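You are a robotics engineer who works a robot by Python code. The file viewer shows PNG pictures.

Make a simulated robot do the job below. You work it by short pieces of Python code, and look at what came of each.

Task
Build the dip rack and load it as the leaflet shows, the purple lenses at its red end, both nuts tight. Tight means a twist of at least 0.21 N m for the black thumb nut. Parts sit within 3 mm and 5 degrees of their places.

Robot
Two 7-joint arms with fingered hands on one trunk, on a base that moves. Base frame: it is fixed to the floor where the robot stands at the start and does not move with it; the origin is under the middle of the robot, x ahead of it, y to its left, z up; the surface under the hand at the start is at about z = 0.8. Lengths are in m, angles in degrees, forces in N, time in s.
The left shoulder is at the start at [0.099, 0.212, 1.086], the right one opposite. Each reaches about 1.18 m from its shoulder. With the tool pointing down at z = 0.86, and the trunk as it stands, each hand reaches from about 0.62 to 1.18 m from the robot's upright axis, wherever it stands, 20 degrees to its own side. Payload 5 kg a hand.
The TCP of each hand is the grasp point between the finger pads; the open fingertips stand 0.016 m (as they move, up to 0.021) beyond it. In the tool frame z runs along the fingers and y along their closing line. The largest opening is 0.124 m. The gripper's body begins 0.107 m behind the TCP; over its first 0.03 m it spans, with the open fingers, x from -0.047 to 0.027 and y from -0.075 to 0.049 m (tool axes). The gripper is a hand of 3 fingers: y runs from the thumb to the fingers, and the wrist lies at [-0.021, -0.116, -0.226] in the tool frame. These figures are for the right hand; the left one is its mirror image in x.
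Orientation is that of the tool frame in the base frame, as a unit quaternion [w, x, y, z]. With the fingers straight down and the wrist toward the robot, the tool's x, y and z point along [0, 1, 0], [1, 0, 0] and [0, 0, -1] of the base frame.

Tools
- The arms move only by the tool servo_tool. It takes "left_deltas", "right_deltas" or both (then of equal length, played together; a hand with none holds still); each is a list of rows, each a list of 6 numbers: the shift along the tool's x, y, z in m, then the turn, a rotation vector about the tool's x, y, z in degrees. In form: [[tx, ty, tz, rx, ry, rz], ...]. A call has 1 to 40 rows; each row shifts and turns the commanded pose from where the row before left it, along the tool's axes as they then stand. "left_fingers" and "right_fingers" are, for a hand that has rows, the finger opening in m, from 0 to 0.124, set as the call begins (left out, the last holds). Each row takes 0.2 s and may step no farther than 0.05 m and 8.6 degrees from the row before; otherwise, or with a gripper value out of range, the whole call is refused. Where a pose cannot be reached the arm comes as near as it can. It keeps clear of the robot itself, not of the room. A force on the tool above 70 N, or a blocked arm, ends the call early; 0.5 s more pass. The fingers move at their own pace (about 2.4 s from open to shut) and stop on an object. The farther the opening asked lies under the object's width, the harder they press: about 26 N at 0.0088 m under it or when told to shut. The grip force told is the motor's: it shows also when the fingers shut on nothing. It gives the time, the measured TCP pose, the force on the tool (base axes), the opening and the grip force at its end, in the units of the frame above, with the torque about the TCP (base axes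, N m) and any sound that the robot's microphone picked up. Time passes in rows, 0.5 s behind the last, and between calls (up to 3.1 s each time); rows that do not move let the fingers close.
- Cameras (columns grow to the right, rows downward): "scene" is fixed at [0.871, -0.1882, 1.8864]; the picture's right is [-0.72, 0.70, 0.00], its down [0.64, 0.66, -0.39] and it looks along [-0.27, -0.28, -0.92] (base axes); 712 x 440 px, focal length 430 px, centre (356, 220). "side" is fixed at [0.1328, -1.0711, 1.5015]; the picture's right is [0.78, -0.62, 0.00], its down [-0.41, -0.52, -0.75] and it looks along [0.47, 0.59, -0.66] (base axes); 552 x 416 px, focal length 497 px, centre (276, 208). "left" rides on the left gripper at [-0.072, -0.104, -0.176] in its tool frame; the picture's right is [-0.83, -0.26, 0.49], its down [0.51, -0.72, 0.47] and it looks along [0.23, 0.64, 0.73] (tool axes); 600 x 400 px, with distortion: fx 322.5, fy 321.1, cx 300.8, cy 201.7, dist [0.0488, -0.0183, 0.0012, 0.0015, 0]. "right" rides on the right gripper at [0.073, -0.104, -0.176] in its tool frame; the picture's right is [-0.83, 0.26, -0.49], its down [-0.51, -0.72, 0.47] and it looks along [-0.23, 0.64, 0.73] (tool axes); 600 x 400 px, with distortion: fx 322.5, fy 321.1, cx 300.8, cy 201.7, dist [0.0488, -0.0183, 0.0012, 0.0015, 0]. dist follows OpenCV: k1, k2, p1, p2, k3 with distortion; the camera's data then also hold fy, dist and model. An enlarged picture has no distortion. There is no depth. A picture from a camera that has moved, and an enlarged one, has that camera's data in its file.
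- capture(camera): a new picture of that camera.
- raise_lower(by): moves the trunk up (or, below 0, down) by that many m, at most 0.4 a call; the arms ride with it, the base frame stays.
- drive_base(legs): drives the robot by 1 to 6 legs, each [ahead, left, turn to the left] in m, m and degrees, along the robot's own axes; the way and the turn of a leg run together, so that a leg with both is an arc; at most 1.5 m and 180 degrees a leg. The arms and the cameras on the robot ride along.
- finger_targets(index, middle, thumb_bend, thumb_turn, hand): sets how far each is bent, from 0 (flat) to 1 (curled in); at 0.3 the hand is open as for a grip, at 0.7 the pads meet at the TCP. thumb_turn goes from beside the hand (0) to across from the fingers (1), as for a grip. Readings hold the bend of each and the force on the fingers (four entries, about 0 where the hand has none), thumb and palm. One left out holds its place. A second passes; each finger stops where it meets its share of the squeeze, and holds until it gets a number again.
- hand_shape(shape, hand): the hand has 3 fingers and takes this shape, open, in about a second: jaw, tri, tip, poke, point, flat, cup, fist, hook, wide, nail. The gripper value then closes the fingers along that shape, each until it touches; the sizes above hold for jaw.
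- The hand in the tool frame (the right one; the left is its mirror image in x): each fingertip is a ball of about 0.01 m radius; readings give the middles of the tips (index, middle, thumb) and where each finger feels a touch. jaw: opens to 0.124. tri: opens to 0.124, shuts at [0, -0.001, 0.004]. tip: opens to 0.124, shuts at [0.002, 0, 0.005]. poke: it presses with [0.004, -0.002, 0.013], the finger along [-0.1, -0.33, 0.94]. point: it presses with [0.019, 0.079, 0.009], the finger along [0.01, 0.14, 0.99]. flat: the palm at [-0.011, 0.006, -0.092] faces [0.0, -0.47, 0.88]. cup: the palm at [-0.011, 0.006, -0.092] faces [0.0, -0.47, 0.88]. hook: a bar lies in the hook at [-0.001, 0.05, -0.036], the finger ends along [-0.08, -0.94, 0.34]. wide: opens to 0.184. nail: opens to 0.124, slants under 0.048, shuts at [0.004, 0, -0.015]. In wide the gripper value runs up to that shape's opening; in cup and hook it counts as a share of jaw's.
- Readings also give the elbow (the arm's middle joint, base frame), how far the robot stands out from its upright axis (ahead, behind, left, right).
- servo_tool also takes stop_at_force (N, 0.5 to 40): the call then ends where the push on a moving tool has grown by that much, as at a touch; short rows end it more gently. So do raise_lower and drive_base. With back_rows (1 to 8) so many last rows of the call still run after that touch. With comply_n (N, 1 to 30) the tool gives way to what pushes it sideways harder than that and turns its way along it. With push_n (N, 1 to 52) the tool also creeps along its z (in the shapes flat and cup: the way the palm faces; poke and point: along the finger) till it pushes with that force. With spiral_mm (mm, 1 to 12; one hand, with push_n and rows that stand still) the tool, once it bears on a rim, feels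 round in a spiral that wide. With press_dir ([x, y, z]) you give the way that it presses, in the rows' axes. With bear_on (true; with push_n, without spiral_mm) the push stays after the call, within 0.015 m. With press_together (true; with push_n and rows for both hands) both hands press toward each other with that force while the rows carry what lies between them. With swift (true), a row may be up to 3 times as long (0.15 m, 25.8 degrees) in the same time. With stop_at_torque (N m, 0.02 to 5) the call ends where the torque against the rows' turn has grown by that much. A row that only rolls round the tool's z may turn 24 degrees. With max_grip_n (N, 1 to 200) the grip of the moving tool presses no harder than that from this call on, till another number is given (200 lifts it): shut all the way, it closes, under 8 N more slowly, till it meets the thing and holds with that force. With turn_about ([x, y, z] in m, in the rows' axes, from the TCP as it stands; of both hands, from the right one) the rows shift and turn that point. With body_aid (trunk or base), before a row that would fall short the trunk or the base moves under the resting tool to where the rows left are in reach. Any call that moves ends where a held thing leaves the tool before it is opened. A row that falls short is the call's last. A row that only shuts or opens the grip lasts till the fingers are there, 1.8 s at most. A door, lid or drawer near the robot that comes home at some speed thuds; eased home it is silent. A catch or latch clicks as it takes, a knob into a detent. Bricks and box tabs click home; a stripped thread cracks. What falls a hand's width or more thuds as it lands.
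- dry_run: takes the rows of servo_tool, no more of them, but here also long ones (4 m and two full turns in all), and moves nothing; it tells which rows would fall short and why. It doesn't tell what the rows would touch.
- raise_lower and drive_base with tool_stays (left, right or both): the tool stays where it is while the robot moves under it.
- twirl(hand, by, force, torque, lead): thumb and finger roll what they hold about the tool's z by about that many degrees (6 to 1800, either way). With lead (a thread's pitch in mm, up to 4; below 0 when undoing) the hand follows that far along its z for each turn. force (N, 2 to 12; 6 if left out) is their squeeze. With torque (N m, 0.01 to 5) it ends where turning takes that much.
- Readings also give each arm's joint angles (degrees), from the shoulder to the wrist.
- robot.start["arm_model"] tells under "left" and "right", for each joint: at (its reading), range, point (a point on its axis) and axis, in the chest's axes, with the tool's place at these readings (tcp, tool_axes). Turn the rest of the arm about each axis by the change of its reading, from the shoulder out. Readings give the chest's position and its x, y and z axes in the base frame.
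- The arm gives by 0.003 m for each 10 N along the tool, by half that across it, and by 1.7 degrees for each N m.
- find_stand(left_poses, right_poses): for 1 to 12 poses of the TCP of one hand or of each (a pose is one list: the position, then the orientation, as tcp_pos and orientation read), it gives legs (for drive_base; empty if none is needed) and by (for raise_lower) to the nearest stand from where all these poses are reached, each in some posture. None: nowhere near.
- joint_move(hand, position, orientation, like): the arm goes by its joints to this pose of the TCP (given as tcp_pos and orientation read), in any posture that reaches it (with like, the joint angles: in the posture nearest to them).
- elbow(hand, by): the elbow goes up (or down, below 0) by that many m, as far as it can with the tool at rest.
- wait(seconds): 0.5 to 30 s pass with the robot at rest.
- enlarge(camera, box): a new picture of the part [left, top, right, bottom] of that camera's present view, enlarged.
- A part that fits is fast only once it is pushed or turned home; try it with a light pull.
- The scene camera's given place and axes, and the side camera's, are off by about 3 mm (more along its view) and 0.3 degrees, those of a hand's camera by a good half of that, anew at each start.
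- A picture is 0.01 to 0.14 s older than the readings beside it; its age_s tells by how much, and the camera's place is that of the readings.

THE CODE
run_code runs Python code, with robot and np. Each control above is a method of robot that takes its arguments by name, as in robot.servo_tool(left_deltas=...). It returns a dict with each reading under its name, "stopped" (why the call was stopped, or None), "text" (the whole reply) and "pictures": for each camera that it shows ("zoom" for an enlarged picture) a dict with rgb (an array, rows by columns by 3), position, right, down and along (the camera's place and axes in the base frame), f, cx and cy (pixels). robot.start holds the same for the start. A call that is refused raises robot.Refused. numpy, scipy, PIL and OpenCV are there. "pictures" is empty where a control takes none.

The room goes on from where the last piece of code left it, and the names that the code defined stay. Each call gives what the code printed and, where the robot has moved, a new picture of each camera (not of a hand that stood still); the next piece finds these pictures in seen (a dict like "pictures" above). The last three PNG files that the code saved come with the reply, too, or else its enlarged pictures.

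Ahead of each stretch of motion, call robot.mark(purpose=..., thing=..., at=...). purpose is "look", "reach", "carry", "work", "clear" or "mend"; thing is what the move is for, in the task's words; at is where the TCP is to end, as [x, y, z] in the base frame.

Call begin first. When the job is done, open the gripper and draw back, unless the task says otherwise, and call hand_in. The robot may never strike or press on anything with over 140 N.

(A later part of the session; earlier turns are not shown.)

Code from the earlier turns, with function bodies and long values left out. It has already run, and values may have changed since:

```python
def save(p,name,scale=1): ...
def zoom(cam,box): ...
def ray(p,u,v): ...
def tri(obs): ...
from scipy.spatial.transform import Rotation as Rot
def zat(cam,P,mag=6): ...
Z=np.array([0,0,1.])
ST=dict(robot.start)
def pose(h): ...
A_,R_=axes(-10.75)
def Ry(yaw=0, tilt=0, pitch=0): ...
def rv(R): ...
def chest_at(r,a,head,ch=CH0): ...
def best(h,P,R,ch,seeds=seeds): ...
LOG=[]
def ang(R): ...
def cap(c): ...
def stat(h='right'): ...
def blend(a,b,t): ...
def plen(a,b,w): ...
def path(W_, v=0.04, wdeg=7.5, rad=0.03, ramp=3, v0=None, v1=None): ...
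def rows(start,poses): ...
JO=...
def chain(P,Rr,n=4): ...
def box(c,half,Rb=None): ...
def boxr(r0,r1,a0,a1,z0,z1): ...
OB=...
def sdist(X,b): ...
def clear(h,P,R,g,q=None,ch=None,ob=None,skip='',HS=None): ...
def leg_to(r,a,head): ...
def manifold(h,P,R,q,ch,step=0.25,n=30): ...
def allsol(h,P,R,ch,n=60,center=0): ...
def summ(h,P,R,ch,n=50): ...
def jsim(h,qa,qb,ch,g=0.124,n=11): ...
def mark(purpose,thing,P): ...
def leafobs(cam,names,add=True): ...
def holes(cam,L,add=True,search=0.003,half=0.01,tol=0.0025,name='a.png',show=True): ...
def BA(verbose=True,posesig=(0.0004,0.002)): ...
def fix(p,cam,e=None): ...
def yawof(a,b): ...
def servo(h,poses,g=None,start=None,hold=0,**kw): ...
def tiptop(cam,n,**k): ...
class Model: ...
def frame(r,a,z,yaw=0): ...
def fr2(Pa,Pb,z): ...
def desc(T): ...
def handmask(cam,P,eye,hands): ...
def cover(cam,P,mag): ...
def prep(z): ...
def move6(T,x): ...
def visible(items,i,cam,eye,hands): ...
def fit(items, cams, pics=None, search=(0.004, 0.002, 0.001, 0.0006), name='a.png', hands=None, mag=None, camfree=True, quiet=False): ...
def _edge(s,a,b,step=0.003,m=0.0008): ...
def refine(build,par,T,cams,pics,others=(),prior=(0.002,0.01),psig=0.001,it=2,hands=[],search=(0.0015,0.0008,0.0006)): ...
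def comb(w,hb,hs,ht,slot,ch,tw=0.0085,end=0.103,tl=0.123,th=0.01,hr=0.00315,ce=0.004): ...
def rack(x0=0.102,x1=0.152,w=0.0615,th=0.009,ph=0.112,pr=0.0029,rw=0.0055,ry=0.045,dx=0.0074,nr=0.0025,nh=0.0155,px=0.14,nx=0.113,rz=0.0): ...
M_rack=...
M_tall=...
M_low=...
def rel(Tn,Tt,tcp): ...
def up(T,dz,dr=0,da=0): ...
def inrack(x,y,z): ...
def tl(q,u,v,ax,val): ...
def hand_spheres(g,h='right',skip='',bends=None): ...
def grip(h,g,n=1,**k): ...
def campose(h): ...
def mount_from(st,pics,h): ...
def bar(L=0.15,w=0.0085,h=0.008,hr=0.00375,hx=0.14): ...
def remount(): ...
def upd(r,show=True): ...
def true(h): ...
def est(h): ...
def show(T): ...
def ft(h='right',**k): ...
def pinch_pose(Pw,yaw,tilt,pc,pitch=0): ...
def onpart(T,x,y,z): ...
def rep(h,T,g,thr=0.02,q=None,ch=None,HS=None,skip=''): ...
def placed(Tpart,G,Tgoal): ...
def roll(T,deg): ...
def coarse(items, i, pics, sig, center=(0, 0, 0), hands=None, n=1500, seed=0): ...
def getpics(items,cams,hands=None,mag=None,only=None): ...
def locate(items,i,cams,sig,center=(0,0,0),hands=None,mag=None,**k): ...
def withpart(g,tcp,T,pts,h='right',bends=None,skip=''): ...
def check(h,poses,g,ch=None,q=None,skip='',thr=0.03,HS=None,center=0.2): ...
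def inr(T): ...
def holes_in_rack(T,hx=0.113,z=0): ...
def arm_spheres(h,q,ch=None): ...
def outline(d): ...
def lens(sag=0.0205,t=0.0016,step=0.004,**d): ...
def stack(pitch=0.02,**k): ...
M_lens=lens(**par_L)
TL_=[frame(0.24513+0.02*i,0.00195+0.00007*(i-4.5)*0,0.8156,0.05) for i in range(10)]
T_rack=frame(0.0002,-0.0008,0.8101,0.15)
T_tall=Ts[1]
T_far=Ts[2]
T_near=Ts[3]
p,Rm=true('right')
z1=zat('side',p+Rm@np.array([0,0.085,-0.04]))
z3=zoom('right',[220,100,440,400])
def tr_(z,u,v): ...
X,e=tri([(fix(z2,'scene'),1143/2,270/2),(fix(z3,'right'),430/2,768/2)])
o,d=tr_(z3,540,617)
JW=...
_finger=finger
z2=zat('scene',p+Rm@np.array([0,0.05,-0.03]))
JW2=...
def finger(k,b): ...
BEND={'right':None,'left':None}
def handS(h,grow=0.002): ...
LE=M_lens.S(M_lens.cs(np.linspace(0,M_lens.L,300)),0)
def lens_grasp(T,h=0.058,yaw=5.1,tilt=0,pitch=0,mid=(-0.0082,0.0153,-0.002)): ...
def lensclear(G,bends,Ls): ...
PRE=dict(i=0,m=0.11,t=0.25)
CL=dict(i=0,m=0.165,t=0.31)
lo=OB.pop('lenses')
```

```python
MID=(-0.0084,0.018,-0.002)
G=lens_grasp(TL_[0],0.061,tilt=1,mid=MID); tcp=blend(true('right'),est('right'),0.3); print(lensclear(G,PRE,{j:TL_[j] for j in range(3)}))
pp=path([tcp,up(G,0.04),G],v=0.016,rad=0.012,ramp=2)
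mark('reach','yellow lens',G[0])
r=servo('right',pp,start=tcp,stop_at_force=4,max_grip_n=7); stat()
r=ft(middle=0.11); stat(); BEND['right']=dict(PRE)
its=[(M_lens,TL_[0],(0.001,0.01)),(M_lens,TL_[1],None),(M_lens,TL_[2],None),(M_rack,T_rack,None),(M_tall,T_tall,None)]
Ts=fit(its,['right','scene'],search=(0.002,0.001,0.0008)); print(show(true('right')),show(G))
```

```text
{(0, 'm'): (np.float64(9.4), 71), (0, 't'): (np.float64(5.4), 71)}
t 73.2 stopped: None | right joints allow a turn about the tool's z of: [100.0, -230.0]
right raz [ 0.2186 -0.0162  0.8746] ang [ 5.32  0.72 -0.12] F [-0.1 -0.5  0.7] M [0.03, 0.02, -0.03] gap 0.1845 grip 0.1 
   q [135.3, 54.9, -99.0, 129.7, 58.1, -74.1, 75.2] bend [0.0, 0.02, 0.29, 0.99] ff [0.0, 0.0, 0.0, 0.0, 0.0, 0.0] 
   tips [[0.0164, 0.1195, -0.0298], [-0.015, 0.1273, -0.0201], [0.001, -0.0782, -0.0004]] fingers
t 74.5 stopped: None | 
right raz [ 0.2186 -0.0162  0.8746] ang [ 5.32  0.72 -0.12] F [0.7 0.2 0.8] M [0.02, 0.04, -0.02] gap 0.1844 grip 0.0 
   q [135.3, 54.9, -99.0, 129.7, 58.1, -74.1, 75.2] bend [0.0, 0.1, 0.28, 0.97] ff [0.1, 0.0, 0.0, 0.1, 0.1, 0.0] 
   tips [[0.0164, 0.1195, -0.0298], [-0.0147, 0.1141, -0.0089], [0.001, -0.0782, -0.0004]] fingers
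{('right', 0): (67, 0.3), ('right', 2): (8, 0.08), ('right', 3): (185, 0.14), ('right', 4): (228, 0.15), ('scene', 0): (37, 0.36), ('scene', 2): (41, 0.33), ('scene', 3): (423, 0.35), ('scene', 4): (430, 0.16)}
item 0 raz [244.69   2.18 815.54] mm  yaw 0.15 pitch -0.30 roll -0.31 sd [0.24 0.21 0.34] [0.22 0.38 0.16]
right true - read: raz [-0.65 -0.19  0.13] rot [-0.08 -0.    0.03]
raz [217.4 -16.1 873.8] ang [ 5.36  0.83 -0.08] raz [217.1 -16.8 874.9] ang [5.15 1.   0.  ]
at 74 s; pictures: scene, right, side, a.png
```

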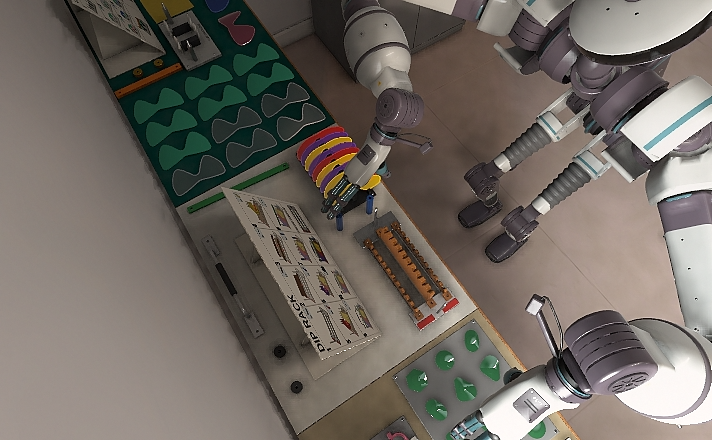

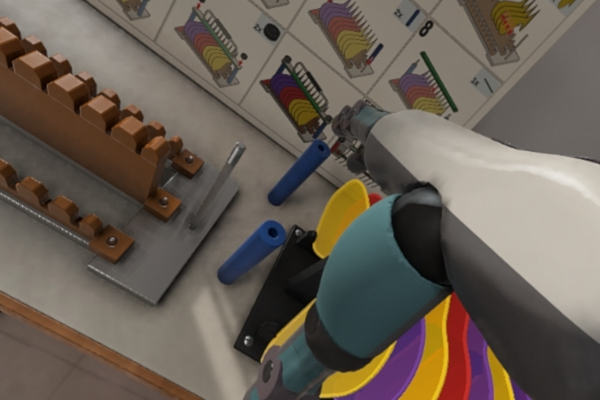

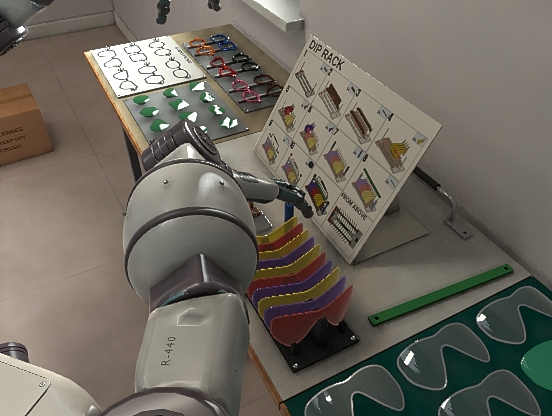

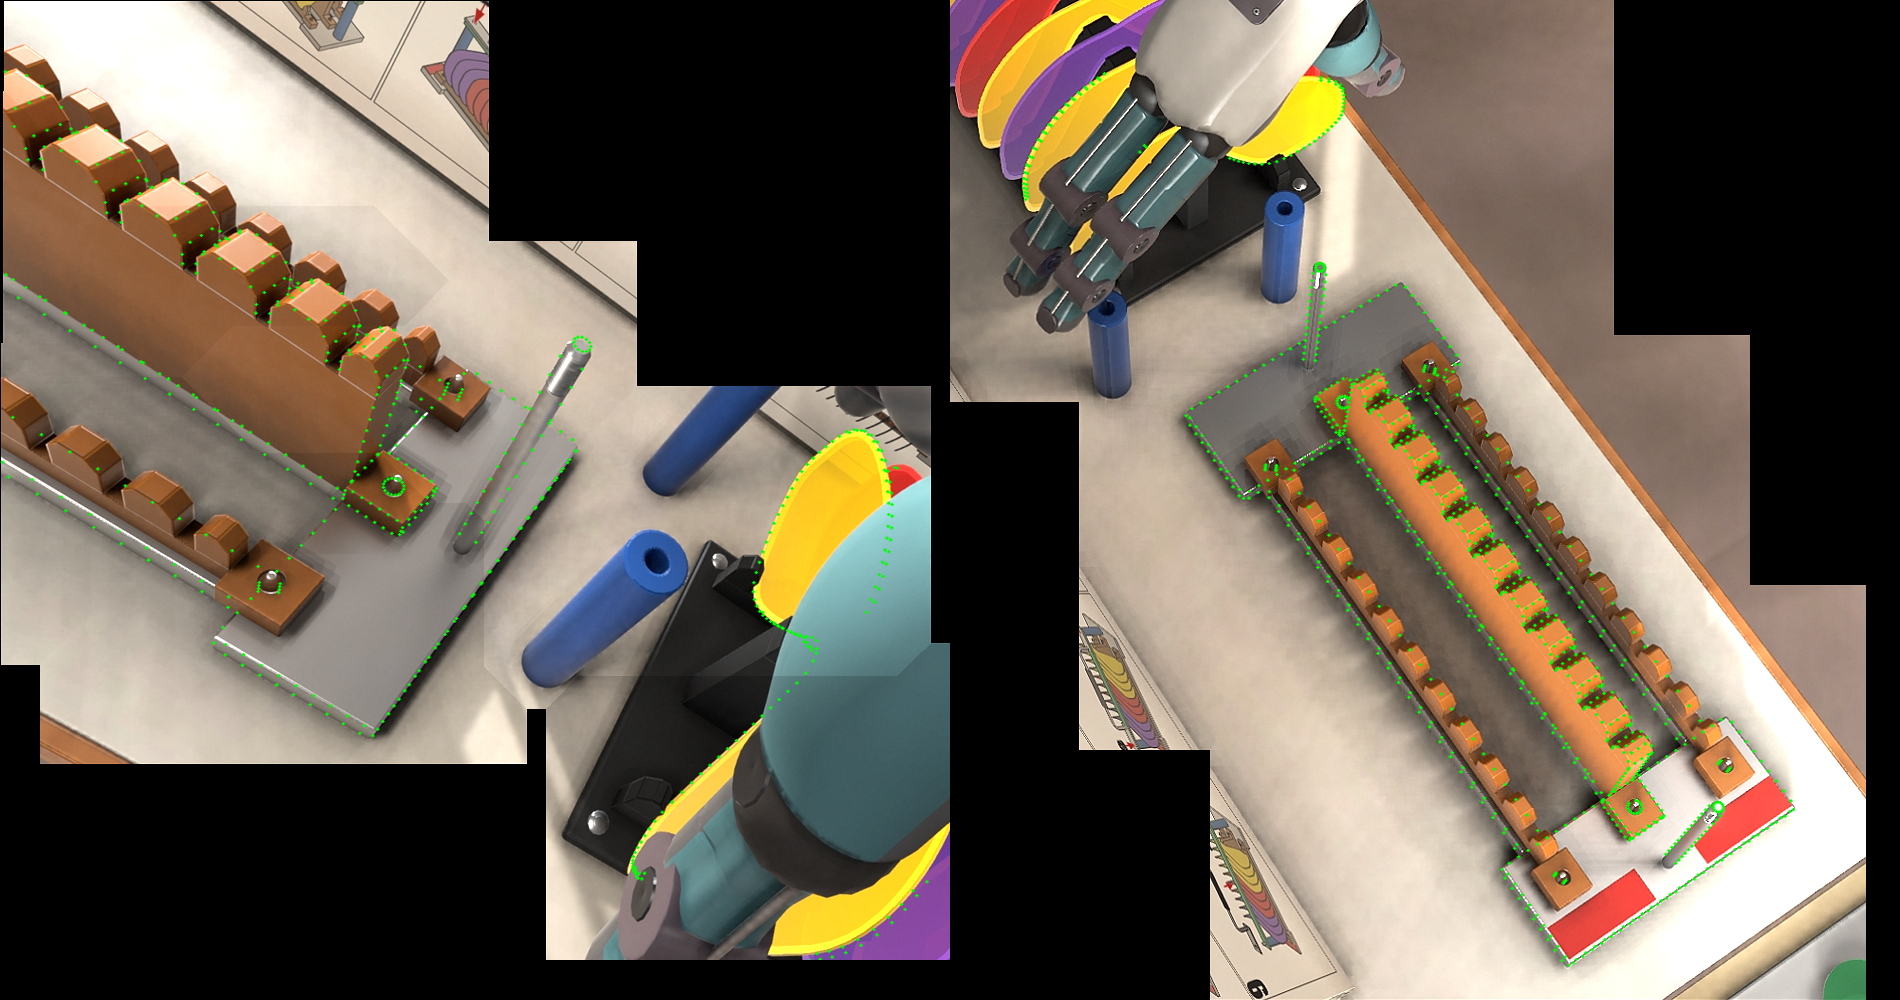

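```python
def touch(h='right'): print('   touch',ST.get(h+'_touch') if h+'_touch' in LOG[-1] else None,'mean',LOG[-1].get(h+'_mean force'))
r=ft(middle=0.18,thumb_bend=0.325); stat(); touch(); BEND['right']=dict(i=0,m=0.16,t=0.29)
its=[(M_lens,TL_[0],(0.002,0.03)),(M_lens,TL_[1],'occ'),(M_rack,T_rack,None),(M_tall,T_tall,None)]
Ts=fit(its,['right','scene'],search=(0.003,0.002,0.001,0.0008)); print(show(true('right')),show(G))
```

```text
t 75.8 stopped: None | 
right raz [ 0.2185 -0.0163  0.8749] ang [ 5.32  0.72 -0.12] F [0.  0.3 1. ] M [-0.02, -0.03, 0.0] gap 0.1785 grip 1.8 
   q [135.3, 54.9, -99.0, 129.7, 58.2, -74.1, 75.2] bend [0.0, 0.17, 0.32, 1.0] ff [0.0, 1.7, 0.0, 0.0, 1.2, 0.0] 
   tips [[0.0164, 0.1195, -0.0298], [-0.0151, 0.0994, -0.0019], [0.004, -0.0722, 0.0019]] fingers
   touch [None, [-0.0148, 0.0926, -0.003], [0.001, -0.0578, -0.0086]] mean [-0.24, 0.06, 0.15]
{('right', 0): (61, 0.26), ('right', 2): (183, 0.13), ('right', 3): (227, 0.13), ('scene', 0): (28, 0.19), ('scene', 2): (427, 0.35), ('scene', 3): (434, 0.16)}
item 0 raz [244.94   0.49 815.93] mm  yaw 0.18 pitch -0.74 roll -0.88 sd [0.26 0.22 0.34] [0.24 0.53 0.22]
right true - read: raz [-0.63 -0.2  -0.06] rot [-0.09 -0.02  0.05]
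raz [217.4 -16.  874.1] ang [ 5.36  0.84 -0.09] raz [217.1 -16.8 874.9] ang [5.15 1.   0.  ]
at 76 s; pictures: scene, right, side, a.png
```

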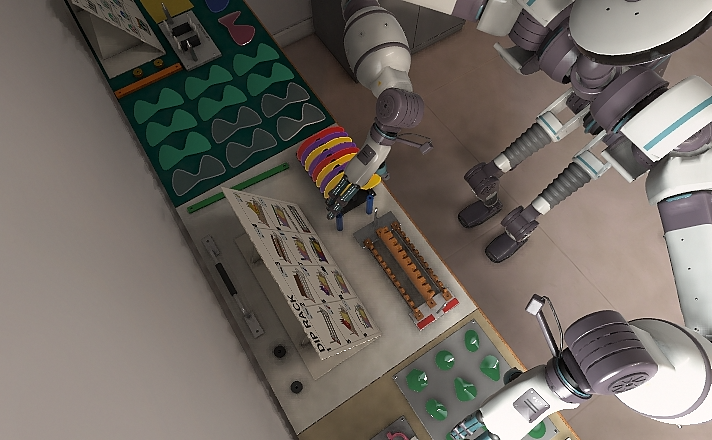

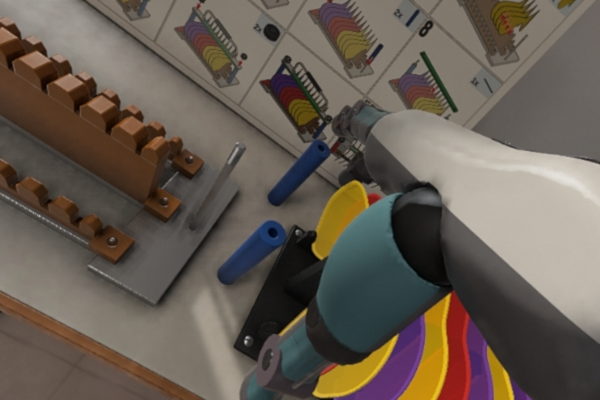

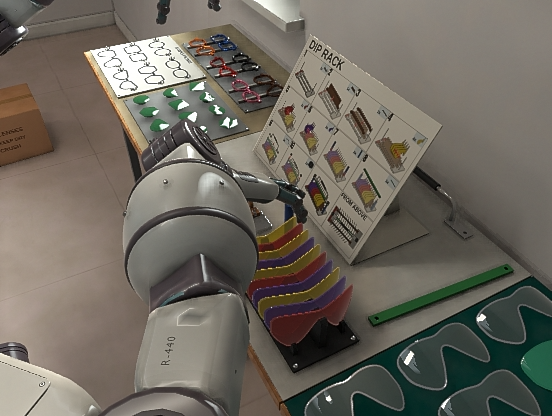

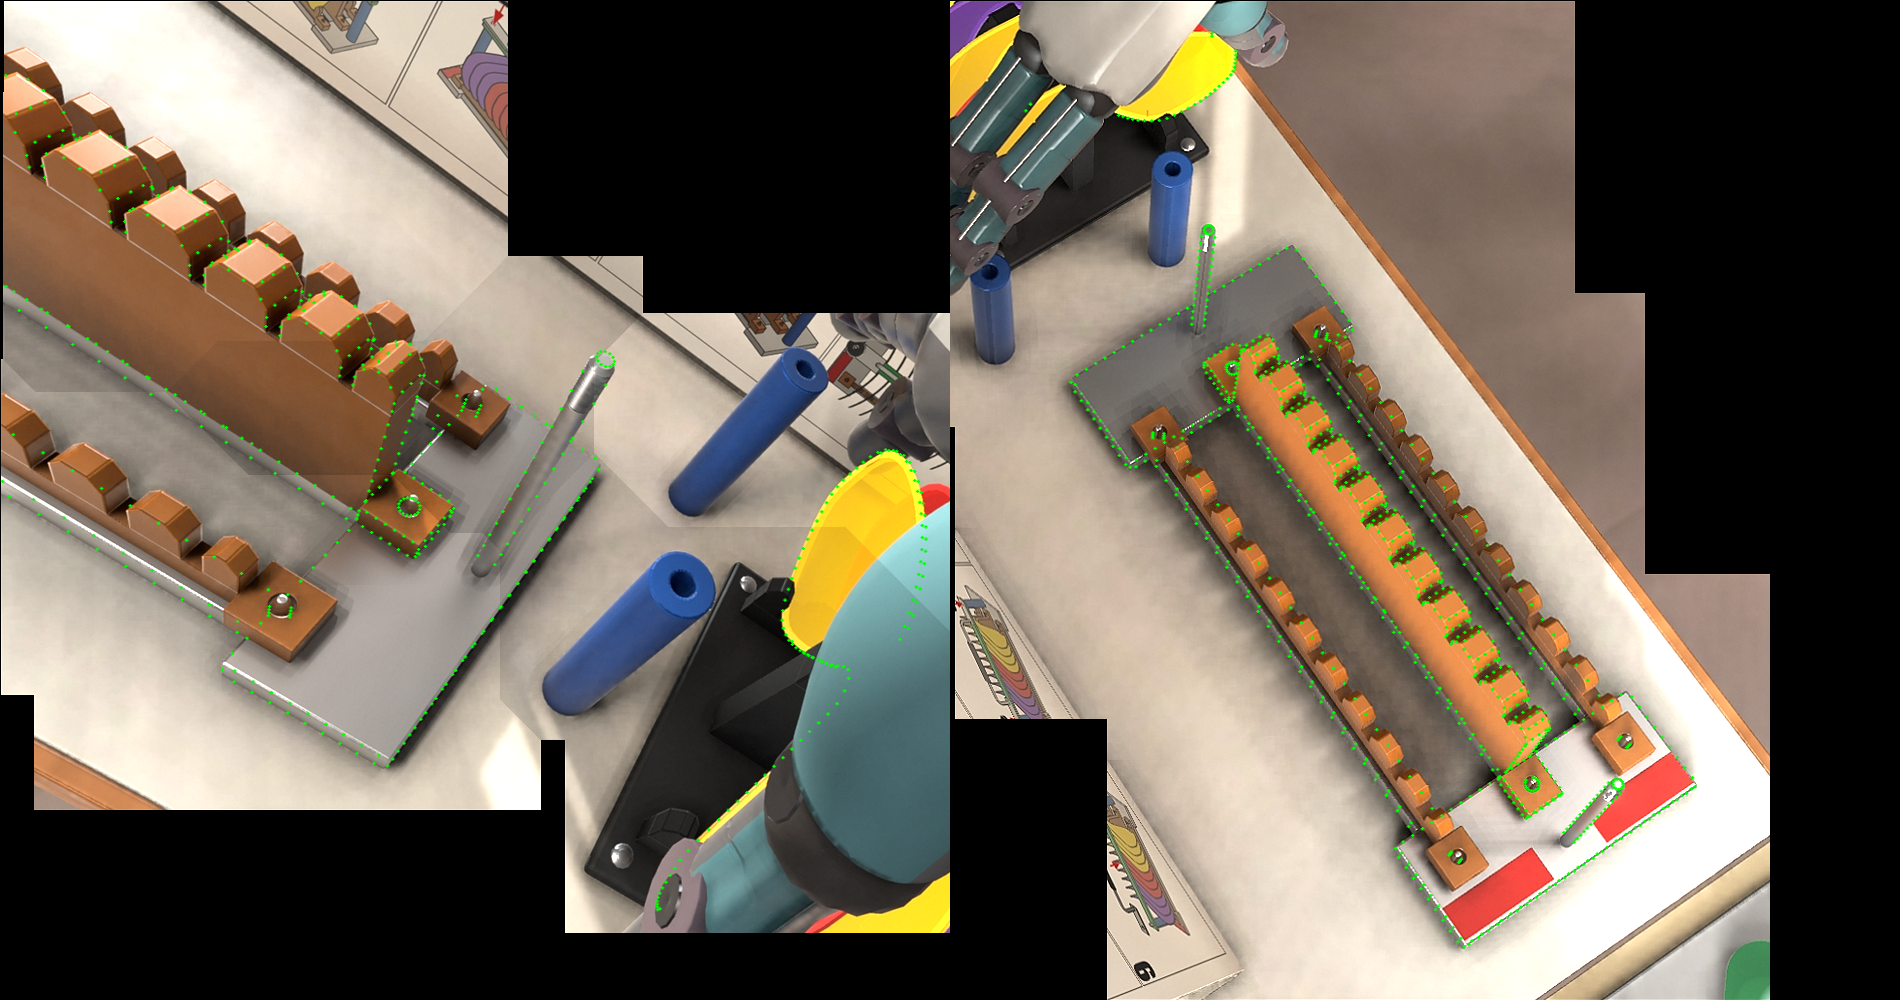

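```python
r=ft(middle=0.21,thumb_bend=0.365); stat(); touch()
Ts=fit(its,['right','scene'],search=(0.003,0.002,0.001,0.0008)); print(show(true('right')),show(G))
```

```text
t 76.7 stopped: None | 
right raz [ 0.2169 -0.0156  0.8736] ang [ 5.48  0.56 -0.11] F [-0.2  2.3  0.3] M [-0.01, -0.04, 0.04] gap 0.1801 grip 1.4 
   q [135.3, 54.9, -99.0, 129.6, 58.1, -74.0, 75.2] bend [0.0, 0.18, 0.31, 0.96] ff [0.0, 2.5, 0.0, 0.0, 0.0, 0.0] 
   tips [[0.0164, 0.1195, -0.0298], [-0.0157, 0.0982, -0.0018], [0.0079, -0.074, 0.0023]] fingers
   touch [None, [-0.0151, 0.0914, -0.001], None] mean [1.82, -0.24, 0.37]
{('right', 0): (48, 0.25), ('right', 2): (182, 0.14), ('right', 3): (227, 0.12), ('scene', 0): (24, 0.2), ('scene', 2): (425, 0.34), ('scene', 3): (430, 0.16)}
item 0 raz [245.33   0.42 815.41] mm  yaw -0.29 pitch -0.63 roll -1.34 sd [0.33 0.25 0.47] [0.31 0.8  0.34]
right true - read: raz [-0.09 -0.02 -1.12] rot [-0.09 -0.12  0.14]
raz [217.3 -15.1 874. ] ang [ 5.46  0.69 -0.13] raz [217.1 -16.8 874.9] ang [5.15 1.   0.  ]
at 77 s; pictures: scene, side, a.png
```

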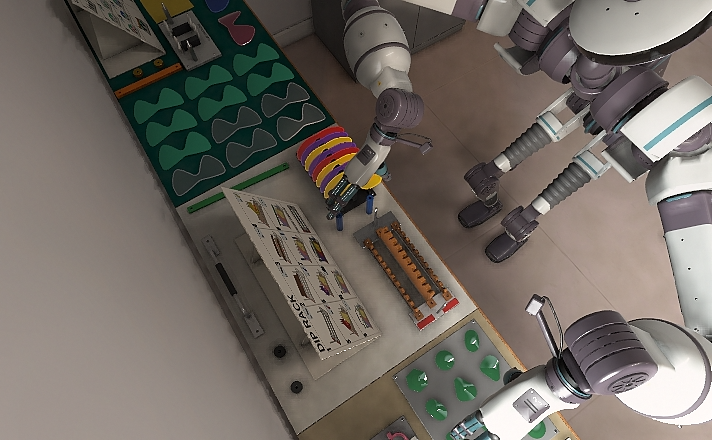

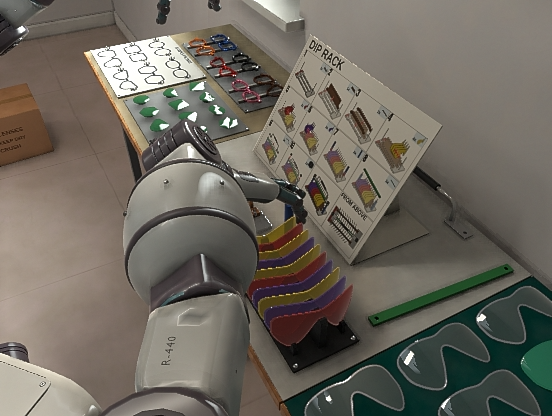

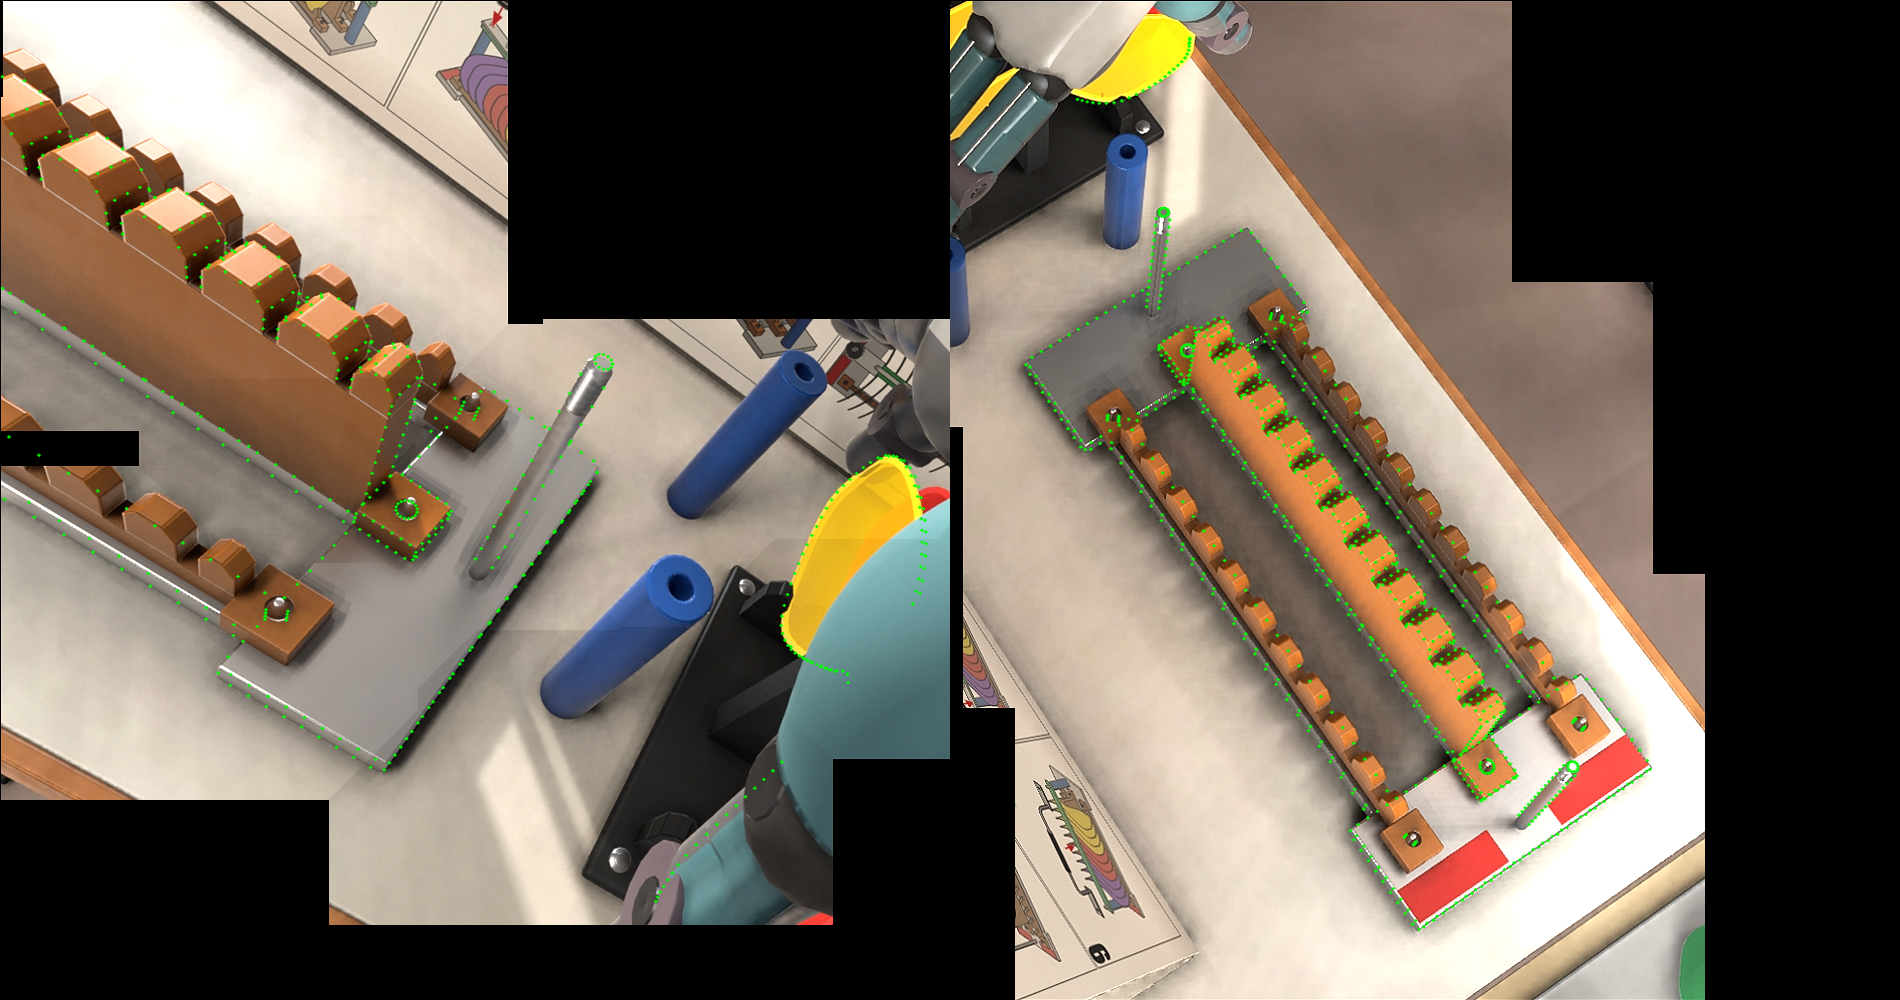

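```python
r=upd(robot.wait(seconds=0.5)); stat(); touch()
p,Rm=true('right'); z2=zat('scene',p+Rm@np.array([0,-0.04,-0.02])); save(z2,'b.png',2); save(zoom('right',[200,250,425,400]),'c.png',2)
for l in LOG:
    if 'right_bend' in l and l.get('right_shape')=='fingers': print(l['t'],l['right_bend'],l['right_fingertips'][2],l['right_finger forces'])
```

```text
t 77.2 stopped: None | 
right raz [ 0.2169 -0.0156  0.8736] ang [ 5.48  0.56 -0.11] F [-0.7  1.8  0.8] M [0.0, -0.06, 0.04] gap 0.1801 grip 1.2 
   q [135.3, 54.9, -99.0, 129.6, 58.0, -74.0, 75.2] bend [0.0, 0.18, 0.31, 0.96] ff [0.1, 2.6, 0.0, 0.0, 0.0, 0.0] 
   tips [[0.0164, 0.1195, -0.0298], [-0.0157, 0.0982, -0.0018], [0.0079, -0.074, 0.0023]] fingers
   touch [None, [-0.0148, 0.09, -0.0013], None] mean [2.87, -0.23, 0.21]
31.0 [0.78, 0.78, 0.57, 1.0] [-0.0033, -0.0487, 0.0044] [0.0, 0.1, 0.0, 0.0, 0.0, 0.0]
32.1 [0.73, 0.72, 0.6, 1.0] [-0.0009, -0.033, 0.0038] [0.0, 0.0, 0.0, 0.0, 0.0, 0.0]
68.7 [0.15, 0.12, 0.21, 0.97] [-0.0006, -0.0873, -0.004] [0.0, 0.0, 0.0, 0.0, 0.0, 0.1]
70.0 [0.0, 0.05, 0.27, 1.0] [-0.0003, -0.0764, -0.0003] [0.1, 0.0, 0.1, 0.0, 0.1, 0.1]
73.2 [0.0, 0.02, 0.29, 0.99] [0.001, -0.0782, -0.0004] [0.0, 0.0, 0.0, 0.0, 0.0, 0.0]
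74.5 [0.0, 0.1, 0.28, 0.97] [0.001, -0.0782, -0.0004] [0.1, 0.0, 0.0, 0.1, 0.1, 0.0]
75.8 [0.0, 0.17, 0.32, 1.0] [0.004, -0.0722, 0.0019] [0.0, 1.7, 0.0, 0.0, 1.2, 0.0]
76.7 [0.0, 0.18, 0.31, 0.96] [0.0079, -0.074, 0.0023] [0.0, 2.5, 0.0, 0.0, 0.0, 0.0]
77.2 [0.0, 0.18, 0.31, 0.96] [0.0079, -0.074, 0.0023] [0.1, 2.6, 0.0, 0.0, 0.0, 0.0]
at 77 s; pictures: scene, side, b.png, c.png
```

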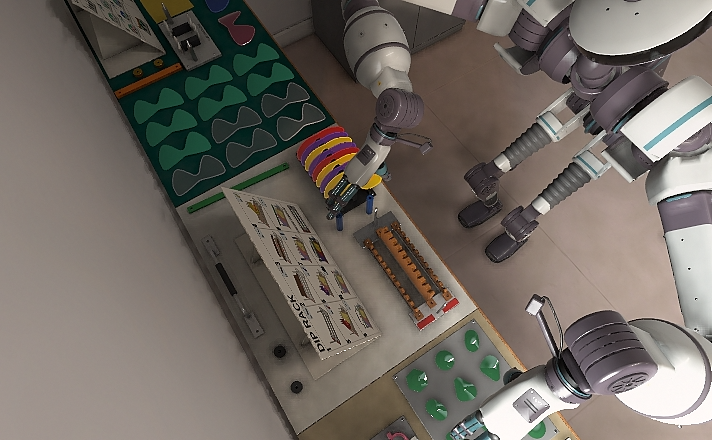

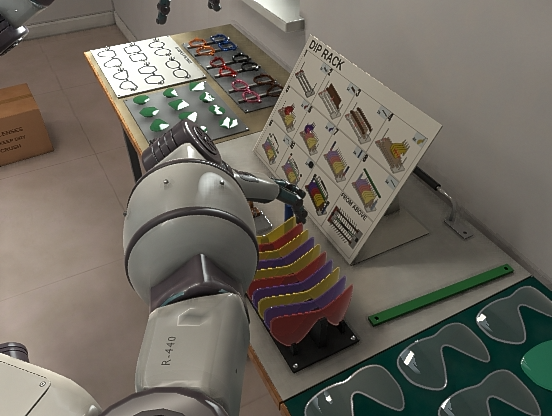

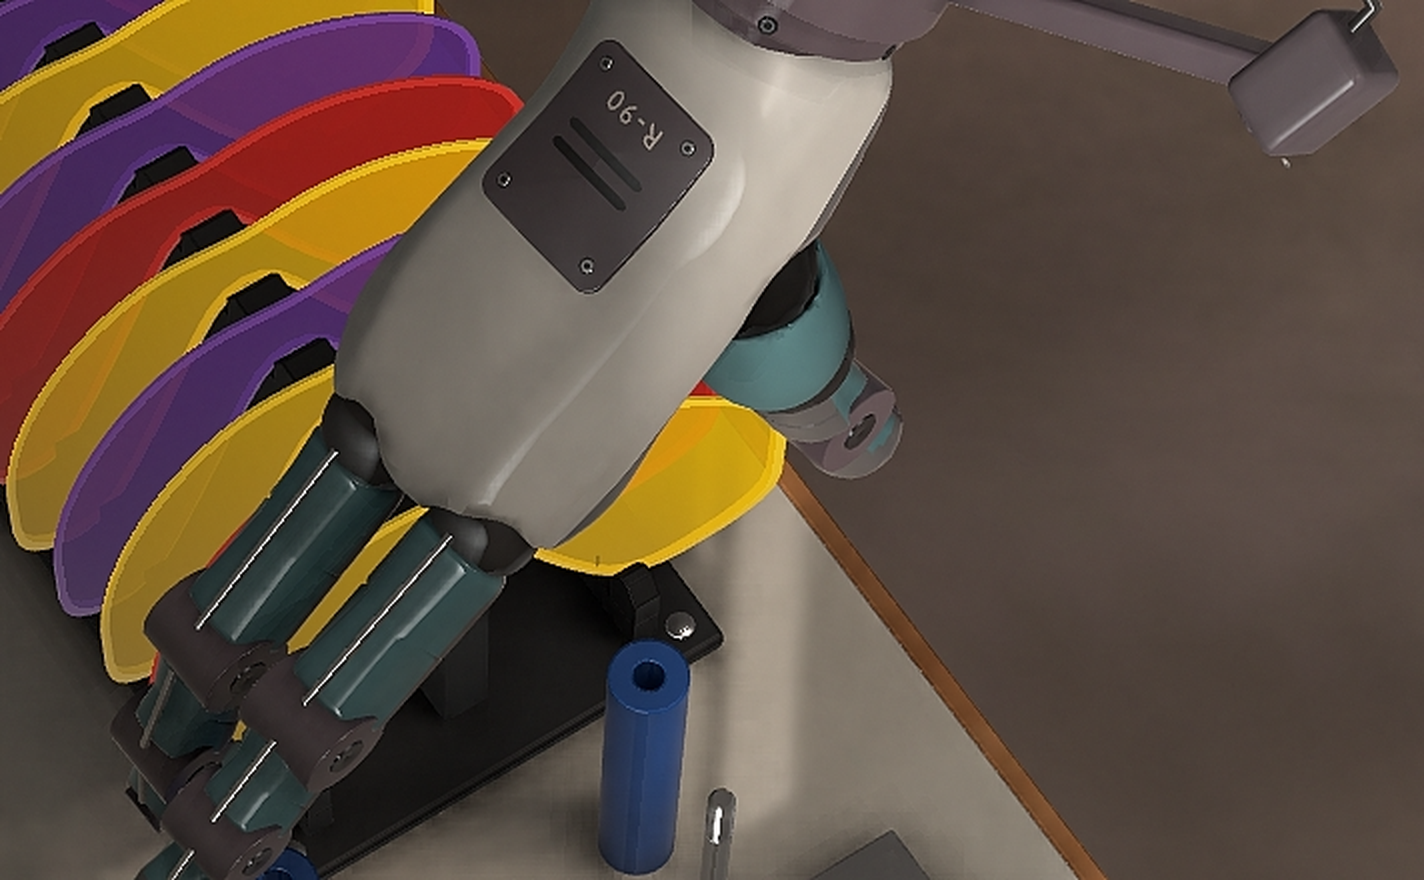

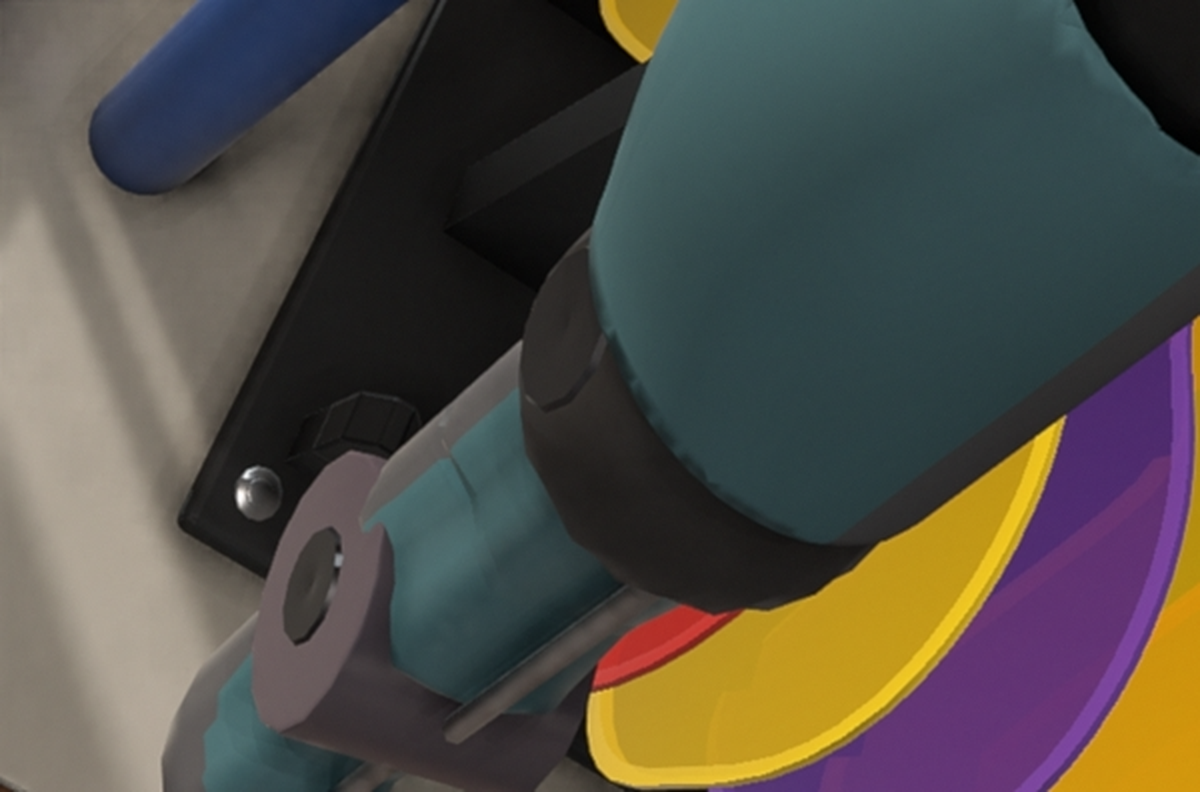

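```python
mark('mend','yellow lens',true('right')[0])
r=ft(middle=0.14,thumb_bend=0.27,thumb_turn=1.0); stat(); touch()
```

```text
t 78.5 stopped: None | 
right raz [ 0.2174 -0.0158  0.8727] ang [ 5.23  0.64 -0.19] F [ 0.5 -0.   0. ] M [-0.03, 0.01, -0.01] gap 0.1824 grip 0.0 
   q [135.3, 54.9, -99.0, 129.7, 58.2, -74.1, 75.2] bend [0.0, 0.14, 0.29, 0.98] ff [0.0, 0.0, 0.1, 0.0, 0.0, 0.0] 
   tips [[0.0164, 0.1195, -0.0298], [-0.0147, 0.105, -0.0037], [-0.0001, -0.0757, 0.0004]] fingers
   touch None mean [0.49, -0.02, 0.28]
at 78 s; pictures: scene, side
```

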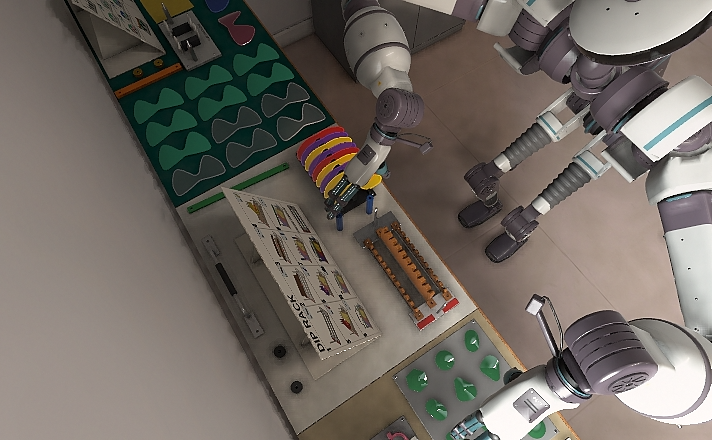

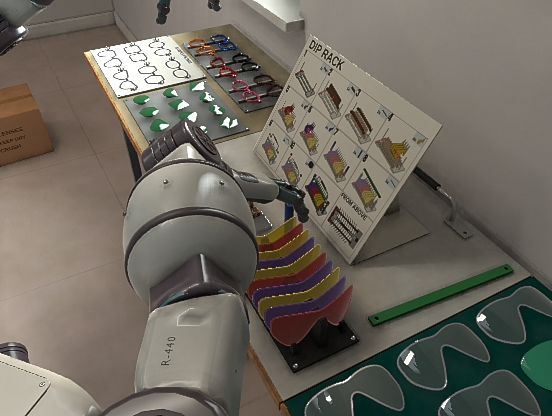

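```python
tcp=pose('right')
r=servo('right',[up(tcp,0.0008,0,0.0025)],max_grip_n=18)
mark('reach','yellow lens',pose('right')[0])
r=ft(middle=0.24,thumb_bend=0.30,thumb_turn=1.0); stat(); touch(); BEND['right']=dict(i=0,m=0.17,t=0.29)
Ts=fit(its,['right','scene'],search=(0.003,0.002,0.001,0.0008)); print(show(true('right')),show(G))
```

```text
t 79.0 stopped: None | right joints allow a turn about the tool's z of: [100.0, -230.0]
t 80.1 stopped: None | 
right raz [ 0.2182 -0.0143  0.8749] ang [ 5.48  0.56 -0.11] F [0.6 2.7 1.9] M [0.02, 0.0, 0.11] gap 0.1802 grip 6.2 
   q [135.4, 54.9, -98.9, 129.3, 58.3, -73.9, 74.8] bend [0.0, 0.19, 0.21, 0.98] ff [0.0, 7.7, 0.1, 0.1, 5.4, 0.0] 
   tips [[0.0164, 0.1195, -0.0298], [-0.0184, 0.0943, 0.0006], [0.0024, -0.0746, 0.0018]] fingers
   touch [None, [-0.0153, 0.0892, 0.0013], [0.0018, -0.0626, -0.0057]] mean [1.4, -0.47, 0.96]
{('right', 0): (54, 0.19), ('right', 2): (180, 0.13), ('right', 3): (225, 0.14), ('scene', 0): (29, 0.27), ('scene', 2): (428, 0.36), ('scene', 3): (431, 0.16)}
item 0 raz [245.81   0.4  815.51] mm  yaw -0.92 pitch -1.39 roll -1.12 sd [0.32 0.23 0.43] [0.23 0.6  0.24]
right true - read: raz [-1.01  0.27 -0.42] rot [-0.08  0.07  0.05]
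raz [217.6 -13.1 875.4] ang [ 5.43  0.72 -0.12] raz [217.1 -16.8 874.9] ang [5.15 1.   0.  ]
at 80 s; pictures: scene, side, a.png
```

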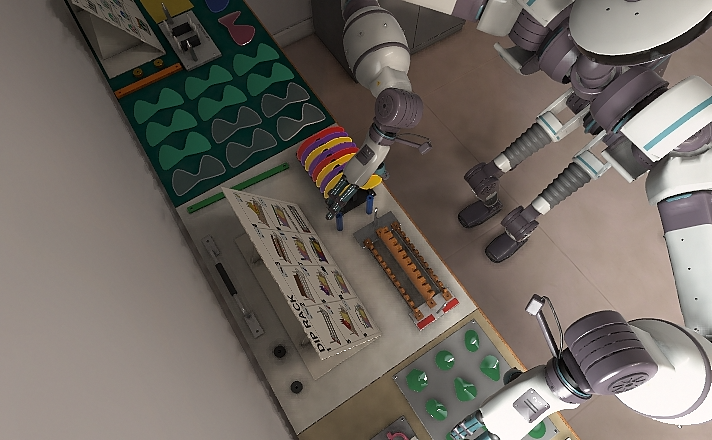

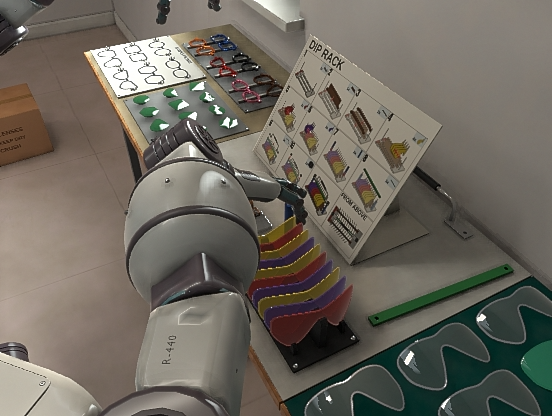

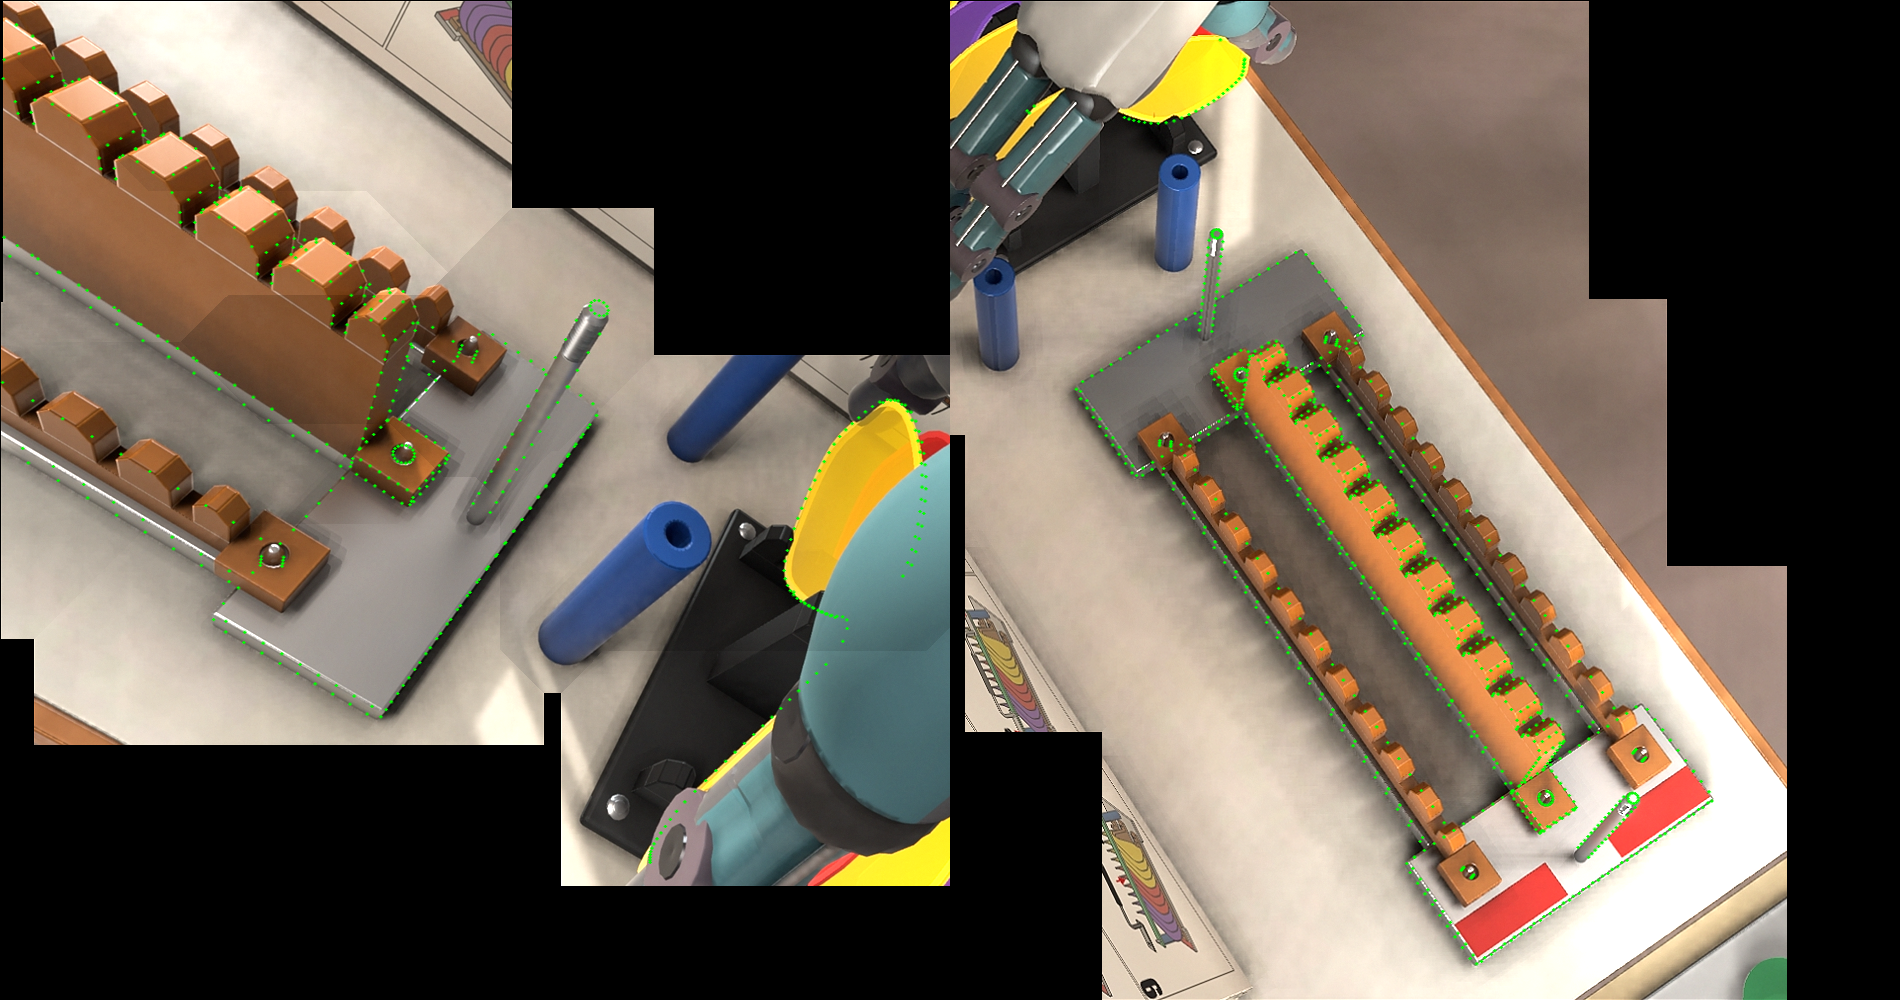

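```python
tcp=true('right'); Tn=Ts[0]
mark('carry','yellow lens',tcp[0]+Z*0.012)
r=servo('right',[up(tcp,0.003,0,0.0005),up(tcp,0.008,0,0.001),up(tcp,0.012,0,0.001)],start=tcp,stop_at_force=5,hold=2); stat(); touch()
REF=lambda:[(M_rack,T_rack,None),(M_tall,T_tall,None),(M_low,T_near,None),(M_low,T_far,None)]
Ts=locate([(M_lens,up(Tn,0.012,0,0.001),(0.003,0.05)),(M_lens,TL_[1],'occ')]+REF(),0,['right','scene','side'],(0.001,0.001,0.001,1,3,1.5),center=(-0.021,0,0.063)); print(show(true('right')))
```

```text
t 81.3 stopped: None | right joints allow a turn about the tool's z of: [100.0, -230.0]
right raz [ 0.2176 -0.0124  0.8852] ang [ 5.32  0.81 -0.04] F [-0.1  0.2  0.4] M [0.04, -0.02, 0.01] gap 0.1806 grip 6.5 
   q [137.2, 54.9, -99.3, 129.2, 59.9, -74.0, 74.6] bend [0.0, 0.2, 0.23, 0.97] ff [0.1, 6.5, 0.0, 0.0, 6.2, 0.1] 
   tips [[0.0164, 0.1195, -0.0298], [-0.0176, 0.0929, 0.0026], [0.0043, -0.0739, 0.0016]] fingers
   touch [None, [-0.0147, 0.0861, 0.0022], [0.003, -0.0631, -0.0046]] mean [0.03, 0.02, 0.27]
coarse raz [246.07  -2.7  826.82] mm  yaw -1.83 pitch -1.77 roll -0.46
{('right', 0): (46, 0.27), ('right', 2): (153, 0.22), ('right', 3): (225, 0.14), ('right', 4): (123, 0.18), ('right', 5): (148, 0.15), ('scene', 0): (28, 0.18), ('scene', 2): (381, 0.34), ('scene', 3): (429, 0.16), ('scene', 4): (305, 0.16), ('scene', 5): (269, 0.15), ('side', 0): (40, 0.1), ('side', 2): (10, 0.39)}
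item 0 raz [244.85  -2.31 826.16] mm  yaw -1.58 pitch -0.97 roll -0.01 sd [0.21 0.21 0.22] [0.21 0.28 0.14]
right true - read: raz [-0.36  0.11 -1.02] rot [-0.12 -0.02 -0.04]
raz [218.3 -13.  886. ] ang [ 5.29  0.83 -0.17]
at 81 s; pictures: scene, right, side, a.png
```

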